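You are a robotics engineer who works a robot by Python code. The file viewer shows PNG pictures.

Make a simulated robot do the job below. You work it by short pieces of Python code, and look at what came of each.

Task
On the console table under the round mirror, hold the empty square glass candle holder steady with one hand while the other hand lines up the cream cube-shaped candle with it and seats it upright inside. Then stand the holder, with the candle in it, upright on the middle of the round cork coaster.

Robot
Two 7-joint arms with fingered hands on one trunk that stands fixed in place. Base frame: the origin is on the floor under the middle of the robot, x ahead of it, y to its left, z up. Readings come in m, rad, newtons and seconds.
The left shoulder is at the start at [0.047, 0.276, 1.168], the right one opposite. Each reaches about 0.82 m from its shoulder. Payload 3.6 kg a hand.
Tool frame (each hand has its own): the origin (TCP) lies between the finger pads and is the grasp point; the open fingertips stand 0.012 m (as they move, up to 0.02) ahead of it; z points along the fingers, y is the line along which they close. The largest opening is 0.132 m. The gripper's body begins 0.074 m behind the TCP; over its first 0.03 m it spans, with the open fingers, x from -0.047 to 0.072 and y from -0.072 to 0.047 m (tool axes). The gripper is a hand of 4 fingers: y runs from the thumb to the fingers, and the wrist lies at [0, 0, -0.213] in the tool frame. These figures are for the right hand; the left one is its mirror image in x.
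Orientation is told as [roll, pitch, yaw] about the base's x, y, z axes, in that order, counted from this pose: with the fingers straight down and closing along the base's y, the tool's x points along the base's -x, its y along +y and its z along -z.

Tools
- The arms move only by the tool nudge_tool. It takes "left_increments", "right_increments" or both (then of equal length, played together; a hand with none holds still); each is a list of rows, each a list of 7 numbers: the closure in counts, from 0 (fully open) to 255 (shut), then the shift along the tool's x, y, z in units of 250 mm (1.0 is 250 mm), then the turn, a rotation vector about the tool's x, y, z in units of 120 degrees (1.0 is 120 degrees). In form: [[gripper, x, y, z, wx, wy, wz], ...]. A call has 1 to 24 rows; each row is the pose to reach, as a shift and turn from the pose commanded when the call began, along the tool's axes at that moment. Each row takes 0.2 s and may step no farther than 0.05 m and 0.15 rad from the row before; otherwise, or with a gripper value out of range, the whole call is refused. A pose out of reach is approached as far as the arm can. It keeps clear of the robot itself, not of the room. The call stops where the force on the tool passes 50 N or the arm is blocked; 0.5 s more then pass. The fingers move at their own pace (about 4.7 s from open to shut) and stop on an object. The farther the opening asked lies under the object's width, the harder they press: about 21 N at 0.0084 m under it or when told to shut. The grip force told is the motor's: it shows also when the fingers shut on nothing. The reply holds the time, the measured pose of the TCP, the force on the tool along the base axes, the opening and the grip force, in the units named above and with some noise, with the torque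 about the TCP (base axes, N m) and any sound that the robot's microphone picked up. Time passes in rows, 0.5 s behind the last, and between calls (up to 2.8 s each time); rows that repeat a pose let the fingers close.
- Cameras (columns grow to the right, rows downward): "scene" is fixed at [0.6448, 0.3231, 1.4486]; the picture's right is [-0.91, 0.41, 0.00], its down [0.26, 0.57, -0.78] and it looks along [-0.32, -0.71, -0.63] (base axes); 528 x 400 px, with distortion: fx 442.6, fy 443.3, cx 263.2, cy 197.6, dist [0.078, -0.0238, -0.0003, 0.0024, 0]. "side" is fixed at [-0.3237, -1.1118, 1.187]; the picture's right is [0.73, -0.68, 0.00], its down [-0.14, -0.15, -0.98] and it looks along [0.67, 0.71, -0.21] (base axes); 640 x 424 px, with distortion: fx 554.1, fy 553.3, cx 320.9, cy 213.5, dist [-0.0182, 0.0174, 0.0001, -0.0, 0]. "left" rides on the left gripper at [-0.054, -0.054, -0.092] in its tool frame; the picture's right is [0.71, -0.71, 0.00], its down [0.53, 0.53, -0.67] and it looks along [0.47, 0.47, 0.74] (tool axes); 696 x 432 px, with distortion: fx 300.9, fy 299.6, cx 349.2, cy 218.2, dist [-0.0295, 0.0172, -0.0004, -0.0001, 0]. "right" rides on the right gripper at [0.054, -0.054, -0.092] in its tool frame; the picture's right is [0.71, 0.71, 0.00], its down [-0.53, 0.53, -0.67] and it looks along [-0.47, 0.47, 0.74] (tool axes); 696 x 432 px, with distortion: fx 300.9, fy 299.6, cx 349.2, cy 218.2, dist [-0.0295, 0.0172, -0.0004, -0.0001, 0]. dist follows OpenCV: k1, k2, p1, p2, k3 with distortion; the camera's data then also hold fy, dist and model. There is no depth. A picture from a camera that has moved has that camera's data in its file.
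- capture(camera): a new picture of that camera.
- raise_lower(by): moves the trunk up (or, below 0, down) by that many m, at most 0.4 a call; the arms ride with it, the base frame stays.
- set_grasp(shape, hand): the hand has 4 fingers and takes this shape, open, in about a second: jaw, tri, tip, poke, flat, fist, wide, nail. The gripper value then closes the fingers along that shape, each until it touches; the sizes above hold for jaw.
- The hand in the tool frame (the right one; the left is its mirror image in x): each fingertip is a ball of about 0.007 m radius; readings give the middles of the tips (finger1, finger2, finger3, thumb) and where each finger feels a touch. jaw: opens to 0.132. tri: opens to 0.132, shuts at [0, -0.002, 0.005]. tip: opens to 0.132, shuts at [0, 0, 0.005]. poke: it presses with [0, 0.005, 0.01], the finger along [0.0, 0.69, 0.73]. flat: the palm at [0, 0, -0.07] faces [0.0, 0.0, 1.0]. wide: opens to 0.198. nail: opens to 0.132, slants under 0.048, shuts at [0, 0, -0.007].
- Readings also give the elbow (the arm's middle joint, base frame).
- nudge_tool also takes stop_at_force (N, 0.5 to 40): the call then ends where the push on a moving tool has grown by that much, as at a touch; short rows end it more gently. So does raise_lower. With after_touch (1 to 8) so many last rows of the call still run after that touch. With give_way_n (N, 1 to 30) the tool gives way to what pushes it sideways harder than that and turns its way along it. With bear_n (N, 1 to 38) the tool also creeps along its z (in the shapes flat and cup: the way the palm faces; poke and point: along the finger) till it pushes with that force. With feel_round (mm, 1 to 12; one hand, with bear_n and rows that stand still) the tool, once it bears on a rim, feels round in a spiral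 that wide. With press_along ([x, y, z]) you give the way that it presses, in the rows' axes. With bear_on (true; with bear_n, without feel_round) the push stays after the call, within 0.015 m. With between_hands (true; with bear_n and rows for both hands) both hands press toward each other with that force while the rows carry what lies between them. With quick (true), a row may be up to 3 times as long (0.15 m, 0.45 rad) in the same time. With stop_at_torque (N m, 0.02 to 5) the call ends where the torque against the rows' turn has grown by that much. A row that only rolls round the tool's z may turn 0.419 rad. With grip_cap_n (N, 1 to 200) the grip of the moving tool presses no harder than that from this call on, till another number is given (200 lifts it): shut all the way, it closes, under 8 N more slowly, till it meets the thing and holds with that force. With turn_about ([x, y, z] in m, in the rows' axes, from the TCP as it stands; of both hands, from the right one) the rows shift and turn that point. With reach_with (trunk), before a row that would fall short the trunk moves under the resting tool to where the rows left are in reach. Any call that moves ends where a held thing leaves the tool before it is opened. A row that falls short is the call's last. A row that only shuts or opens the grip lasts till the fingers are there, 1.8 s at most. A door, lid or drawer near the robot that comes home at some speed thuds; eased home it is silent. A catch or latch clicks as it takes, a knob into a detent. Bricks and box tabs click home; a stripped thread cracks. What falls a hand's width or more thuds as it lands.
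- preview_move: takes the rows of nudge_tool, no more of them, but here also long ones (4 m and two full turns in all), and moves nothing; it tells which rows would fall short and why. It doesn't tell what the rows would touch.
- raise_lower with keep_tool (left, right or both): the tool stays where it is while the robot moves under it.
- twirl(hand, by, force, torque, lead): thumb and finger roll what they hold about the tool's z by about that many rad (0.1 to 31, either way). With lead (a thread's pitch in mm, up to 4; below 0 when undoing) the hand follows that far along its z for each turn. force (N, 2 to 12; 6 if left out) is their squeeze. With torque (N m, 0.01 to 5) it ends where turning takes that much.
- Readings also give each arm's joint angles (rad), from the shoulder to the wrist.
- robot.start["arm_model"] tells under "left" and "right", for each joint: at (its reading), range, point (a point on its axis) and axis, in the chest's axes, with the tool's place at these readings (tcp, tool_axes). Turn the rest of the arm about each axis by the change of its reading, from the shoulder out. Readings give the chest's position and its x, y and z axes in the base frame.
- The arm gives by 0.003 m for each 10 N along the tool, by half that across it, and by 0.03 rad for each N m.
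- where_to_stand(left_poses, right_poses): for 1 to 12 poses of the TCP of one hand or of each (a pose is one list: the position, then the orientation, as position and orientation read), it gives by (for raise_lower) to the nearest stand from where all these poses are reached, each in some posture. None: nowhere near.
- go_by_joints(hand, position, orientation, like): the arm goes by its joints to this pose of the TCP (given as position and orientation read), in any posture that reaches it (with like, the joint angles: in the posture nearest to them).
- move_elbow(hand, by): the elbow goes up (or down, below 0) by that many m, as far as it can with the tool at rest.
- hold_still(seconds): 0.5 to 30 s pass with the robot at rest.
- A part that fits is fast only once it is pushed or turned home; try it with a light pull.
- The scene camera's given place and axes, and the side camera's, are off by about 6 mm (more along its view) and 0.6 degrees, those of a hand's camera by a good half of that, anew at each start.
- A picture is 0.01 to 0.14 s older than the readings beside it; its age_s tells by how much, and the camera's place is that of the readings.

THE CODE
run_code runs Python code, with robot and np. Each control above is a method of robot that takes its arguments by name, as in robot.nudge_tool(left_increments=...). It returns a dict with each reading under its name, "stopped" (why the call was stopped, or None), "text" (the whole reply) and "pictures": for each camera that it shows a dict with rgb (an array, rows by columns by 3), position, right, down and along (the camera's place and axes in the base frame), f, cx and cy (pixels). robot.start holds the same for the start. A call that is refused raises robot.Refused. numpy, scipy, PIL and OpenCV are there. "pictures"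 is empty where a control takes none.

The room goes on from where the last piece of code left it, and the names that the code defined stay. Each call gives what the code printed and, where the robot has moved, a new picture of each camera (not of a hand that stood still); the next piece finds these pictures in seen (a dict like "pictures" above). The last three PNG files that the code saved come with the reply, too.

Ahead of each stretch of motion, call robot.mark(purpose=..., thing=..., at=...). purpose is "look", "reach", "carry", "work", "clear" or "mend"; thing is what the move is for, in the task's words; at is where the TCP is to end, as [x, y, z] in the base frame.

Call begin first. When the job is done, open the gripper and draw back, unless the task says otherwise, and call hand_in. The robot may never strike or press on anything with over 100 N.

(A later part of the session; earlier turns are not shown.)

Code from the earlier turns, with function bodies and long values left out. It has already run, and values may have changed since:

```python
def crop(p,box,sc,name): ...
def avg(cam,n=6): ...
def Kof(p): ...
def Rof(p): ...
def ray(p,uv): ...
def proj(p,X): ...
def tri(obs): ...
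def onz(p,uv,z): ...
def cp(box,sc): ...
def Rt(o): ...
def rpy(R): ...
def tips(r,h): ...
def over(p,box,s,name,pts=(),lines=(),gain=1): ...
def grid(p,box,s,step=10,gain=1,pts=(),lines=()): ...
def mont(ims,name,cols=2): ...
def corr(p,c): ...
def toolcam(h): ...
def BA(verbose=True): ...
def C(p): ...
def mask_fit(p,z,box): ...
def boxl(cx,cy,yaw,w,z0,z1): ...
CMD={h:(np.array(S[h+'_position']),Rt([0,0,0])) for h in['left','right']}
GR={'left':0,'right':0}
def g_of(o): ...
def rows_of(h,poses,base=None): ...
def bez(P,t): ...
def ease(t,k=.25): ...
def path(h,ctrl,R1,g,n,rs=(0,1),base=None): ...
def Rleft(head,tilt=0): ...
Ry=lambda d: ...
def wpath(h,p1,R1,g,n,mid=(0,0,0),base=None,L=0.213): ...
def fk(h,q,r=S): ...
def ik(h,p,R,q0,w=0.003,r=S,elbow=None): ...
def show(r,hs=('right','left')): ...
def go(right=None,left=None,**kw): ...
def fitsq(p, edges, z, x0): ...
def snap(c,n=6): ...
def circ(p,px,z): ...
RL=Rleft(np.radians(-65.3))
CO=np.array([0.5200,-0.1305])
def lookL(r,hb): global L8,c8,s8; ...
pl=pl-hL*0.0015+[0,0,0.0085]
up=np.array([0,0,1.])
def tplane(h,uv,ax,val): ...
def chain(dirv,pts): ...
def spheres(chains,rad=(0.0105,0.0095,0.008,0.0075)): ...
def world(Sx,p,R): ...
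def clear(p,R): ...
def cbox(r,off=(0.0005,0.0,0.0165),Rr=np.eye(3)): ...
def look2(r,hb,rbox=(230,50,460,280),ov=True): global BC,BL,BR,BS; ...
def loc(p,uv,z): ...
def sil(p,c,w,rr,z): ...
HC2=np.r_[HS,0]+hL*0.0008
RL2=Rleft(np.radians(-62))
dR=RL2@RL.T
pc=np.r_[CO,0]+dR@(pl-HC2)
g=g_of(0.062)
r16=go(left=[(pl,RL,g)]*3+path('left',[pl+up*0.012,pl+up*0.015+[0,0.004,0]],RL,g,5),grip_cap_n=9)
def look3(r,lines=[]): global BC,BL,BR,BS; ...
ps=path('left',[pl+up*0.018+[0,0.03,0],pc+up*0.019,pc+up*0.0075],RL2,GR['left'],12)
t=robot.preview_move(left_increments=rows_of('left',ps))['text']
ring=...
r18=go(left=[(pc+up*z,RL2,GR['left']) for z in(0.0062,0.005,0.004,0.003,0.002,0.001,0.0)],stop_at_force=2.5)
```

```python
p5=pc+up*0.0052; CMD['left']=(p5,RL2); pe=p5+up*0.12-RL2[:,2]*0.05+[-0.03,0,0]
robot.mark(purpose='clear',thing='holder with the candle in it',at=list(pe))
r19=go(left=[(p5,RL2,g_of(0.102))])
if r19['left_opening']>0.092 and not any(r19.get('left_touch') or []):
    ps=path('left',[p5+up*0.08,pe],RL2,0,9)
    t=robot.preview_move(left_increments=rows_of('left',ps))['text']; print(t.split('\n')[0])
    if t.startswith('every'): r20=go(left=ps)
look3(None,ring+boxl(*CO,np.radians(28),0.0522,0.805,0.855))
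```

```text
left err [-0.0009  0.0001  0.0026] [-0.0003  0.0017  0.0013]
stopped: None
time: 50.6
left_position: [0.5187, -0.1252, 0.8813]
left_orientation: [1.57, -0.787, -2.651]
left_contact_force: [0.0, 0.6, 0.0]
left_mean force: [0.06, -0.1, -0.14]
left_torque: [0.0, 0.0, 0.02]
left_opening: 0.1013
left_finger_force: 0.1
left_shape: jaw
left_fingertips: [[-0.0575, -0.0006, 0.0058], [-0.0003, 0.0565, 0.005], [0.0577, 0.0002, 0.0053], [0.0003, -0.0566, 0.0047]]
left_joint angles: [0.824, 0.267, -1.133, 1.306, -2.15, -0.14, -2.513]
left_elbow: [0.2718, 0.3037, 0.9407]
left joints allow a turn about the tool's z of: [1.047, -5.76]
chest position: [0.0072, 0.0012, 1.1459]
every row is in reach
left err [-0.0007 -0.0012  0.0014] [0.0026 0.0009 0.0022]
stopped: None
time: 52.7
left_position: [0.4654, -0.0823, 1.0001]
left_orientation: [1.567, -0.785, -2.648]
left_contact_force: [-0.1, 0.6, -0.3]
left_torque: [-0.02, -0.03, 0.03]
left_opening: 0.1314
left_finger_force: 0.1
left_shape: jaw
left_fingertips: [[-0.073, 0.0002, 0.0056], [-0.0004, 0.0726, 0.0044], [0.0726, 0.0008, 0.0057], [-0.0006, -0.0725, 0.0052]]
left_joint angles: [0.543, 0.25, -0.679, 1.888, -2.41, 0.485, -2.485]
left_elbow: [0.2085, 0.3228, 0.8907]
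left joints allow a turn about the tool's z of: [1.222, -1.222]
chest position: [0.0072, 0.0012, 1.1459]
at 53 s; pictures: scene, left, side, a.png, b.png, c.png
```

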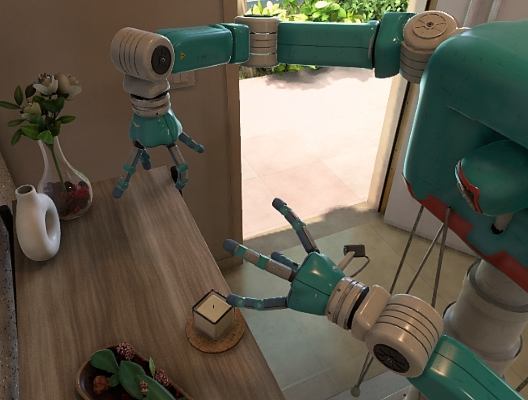

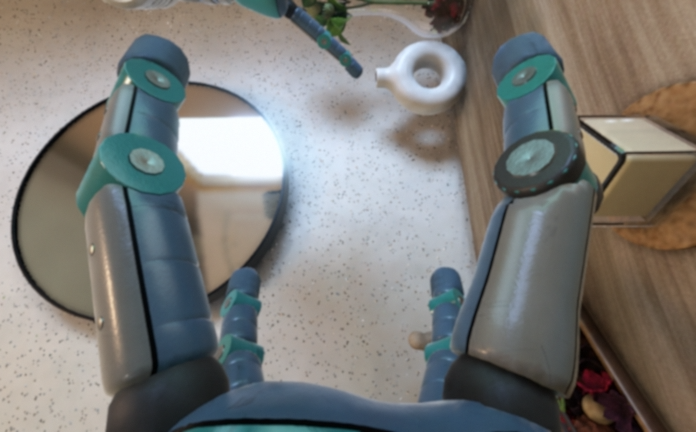

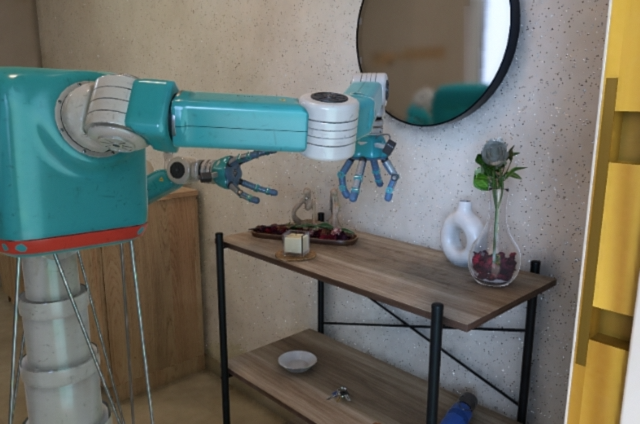

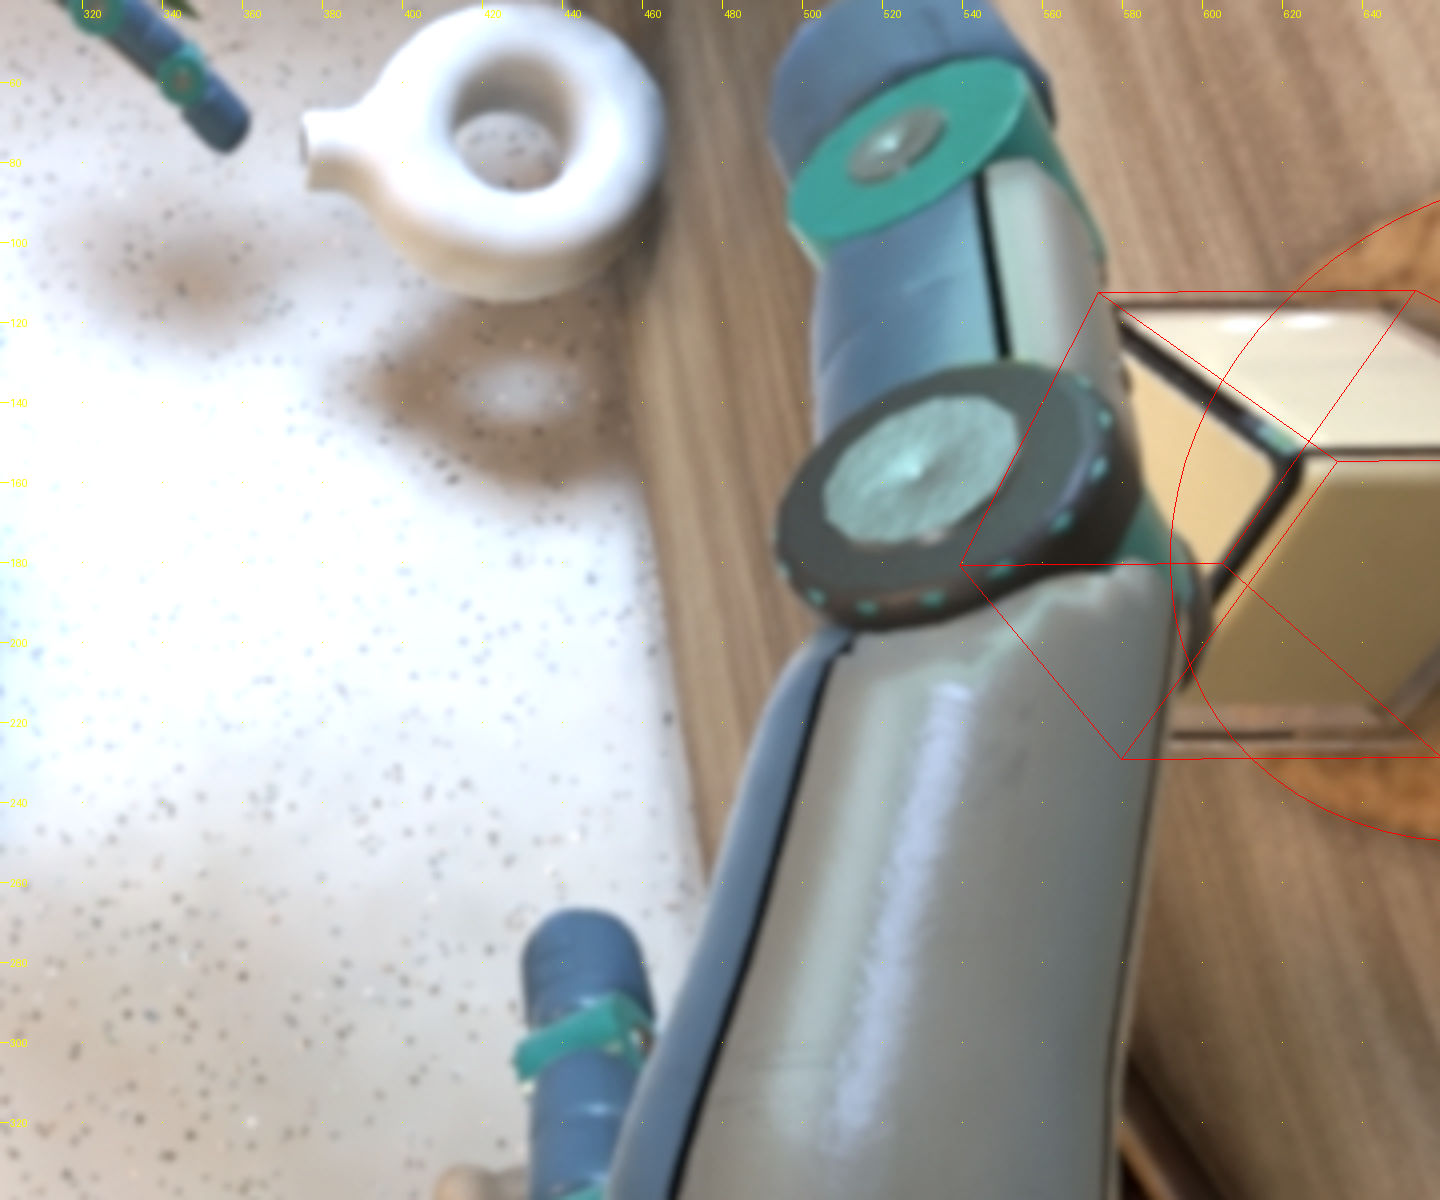

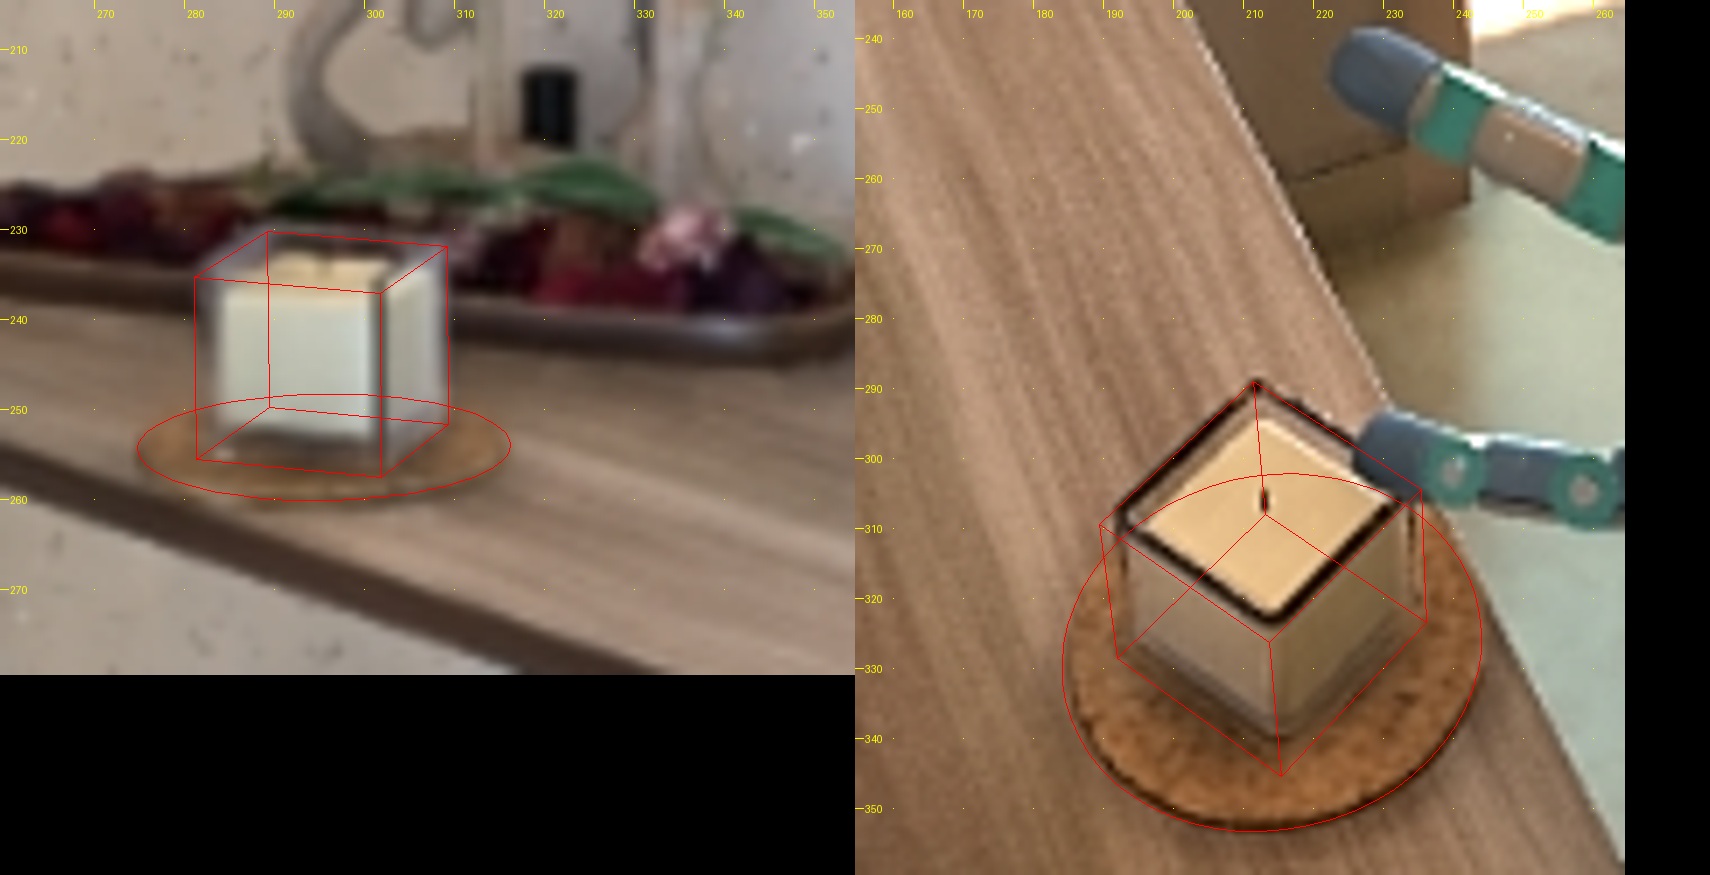

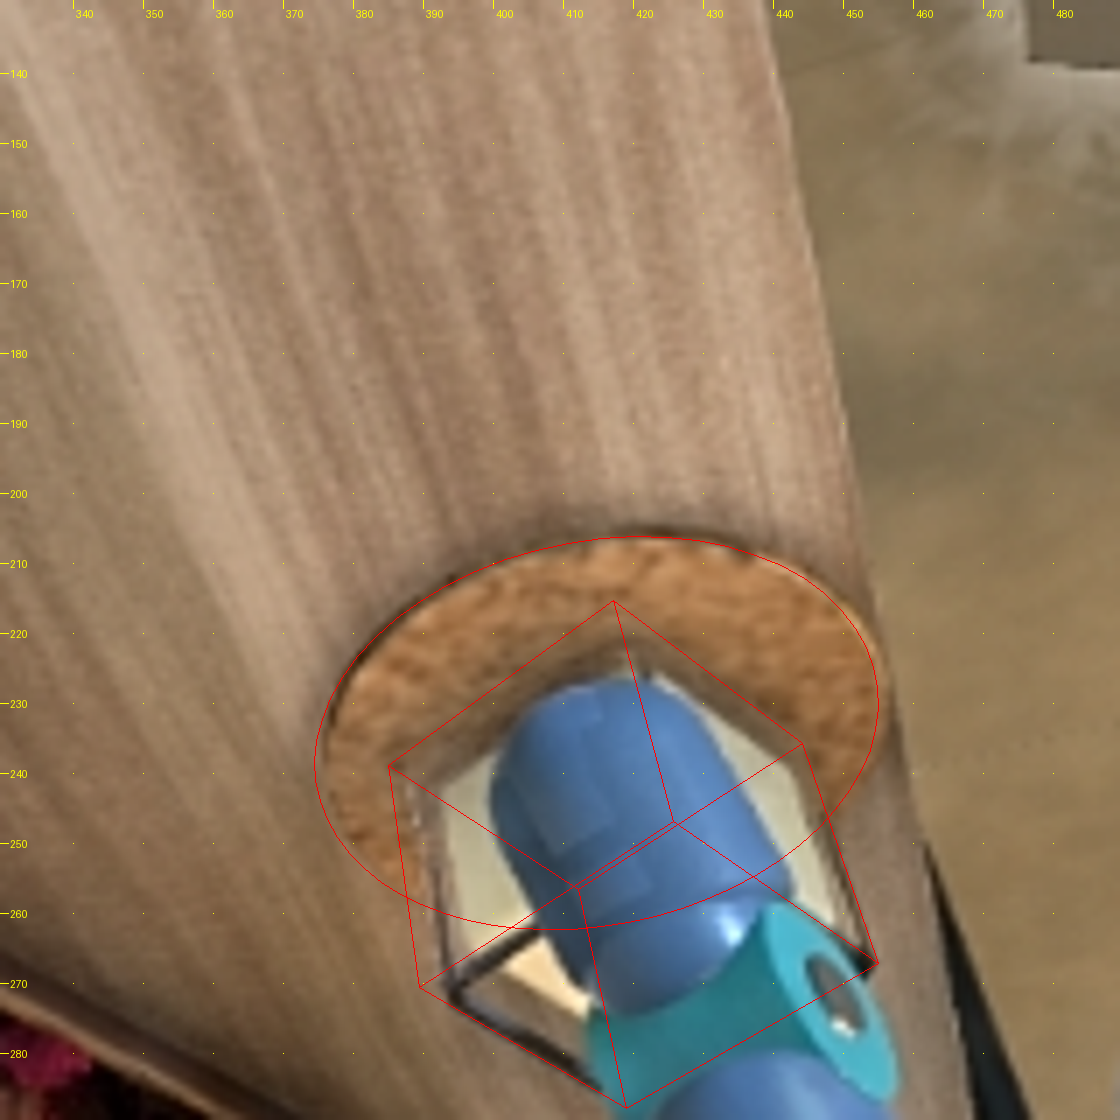

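Request:
hand_in()

```text
Handed in.
```

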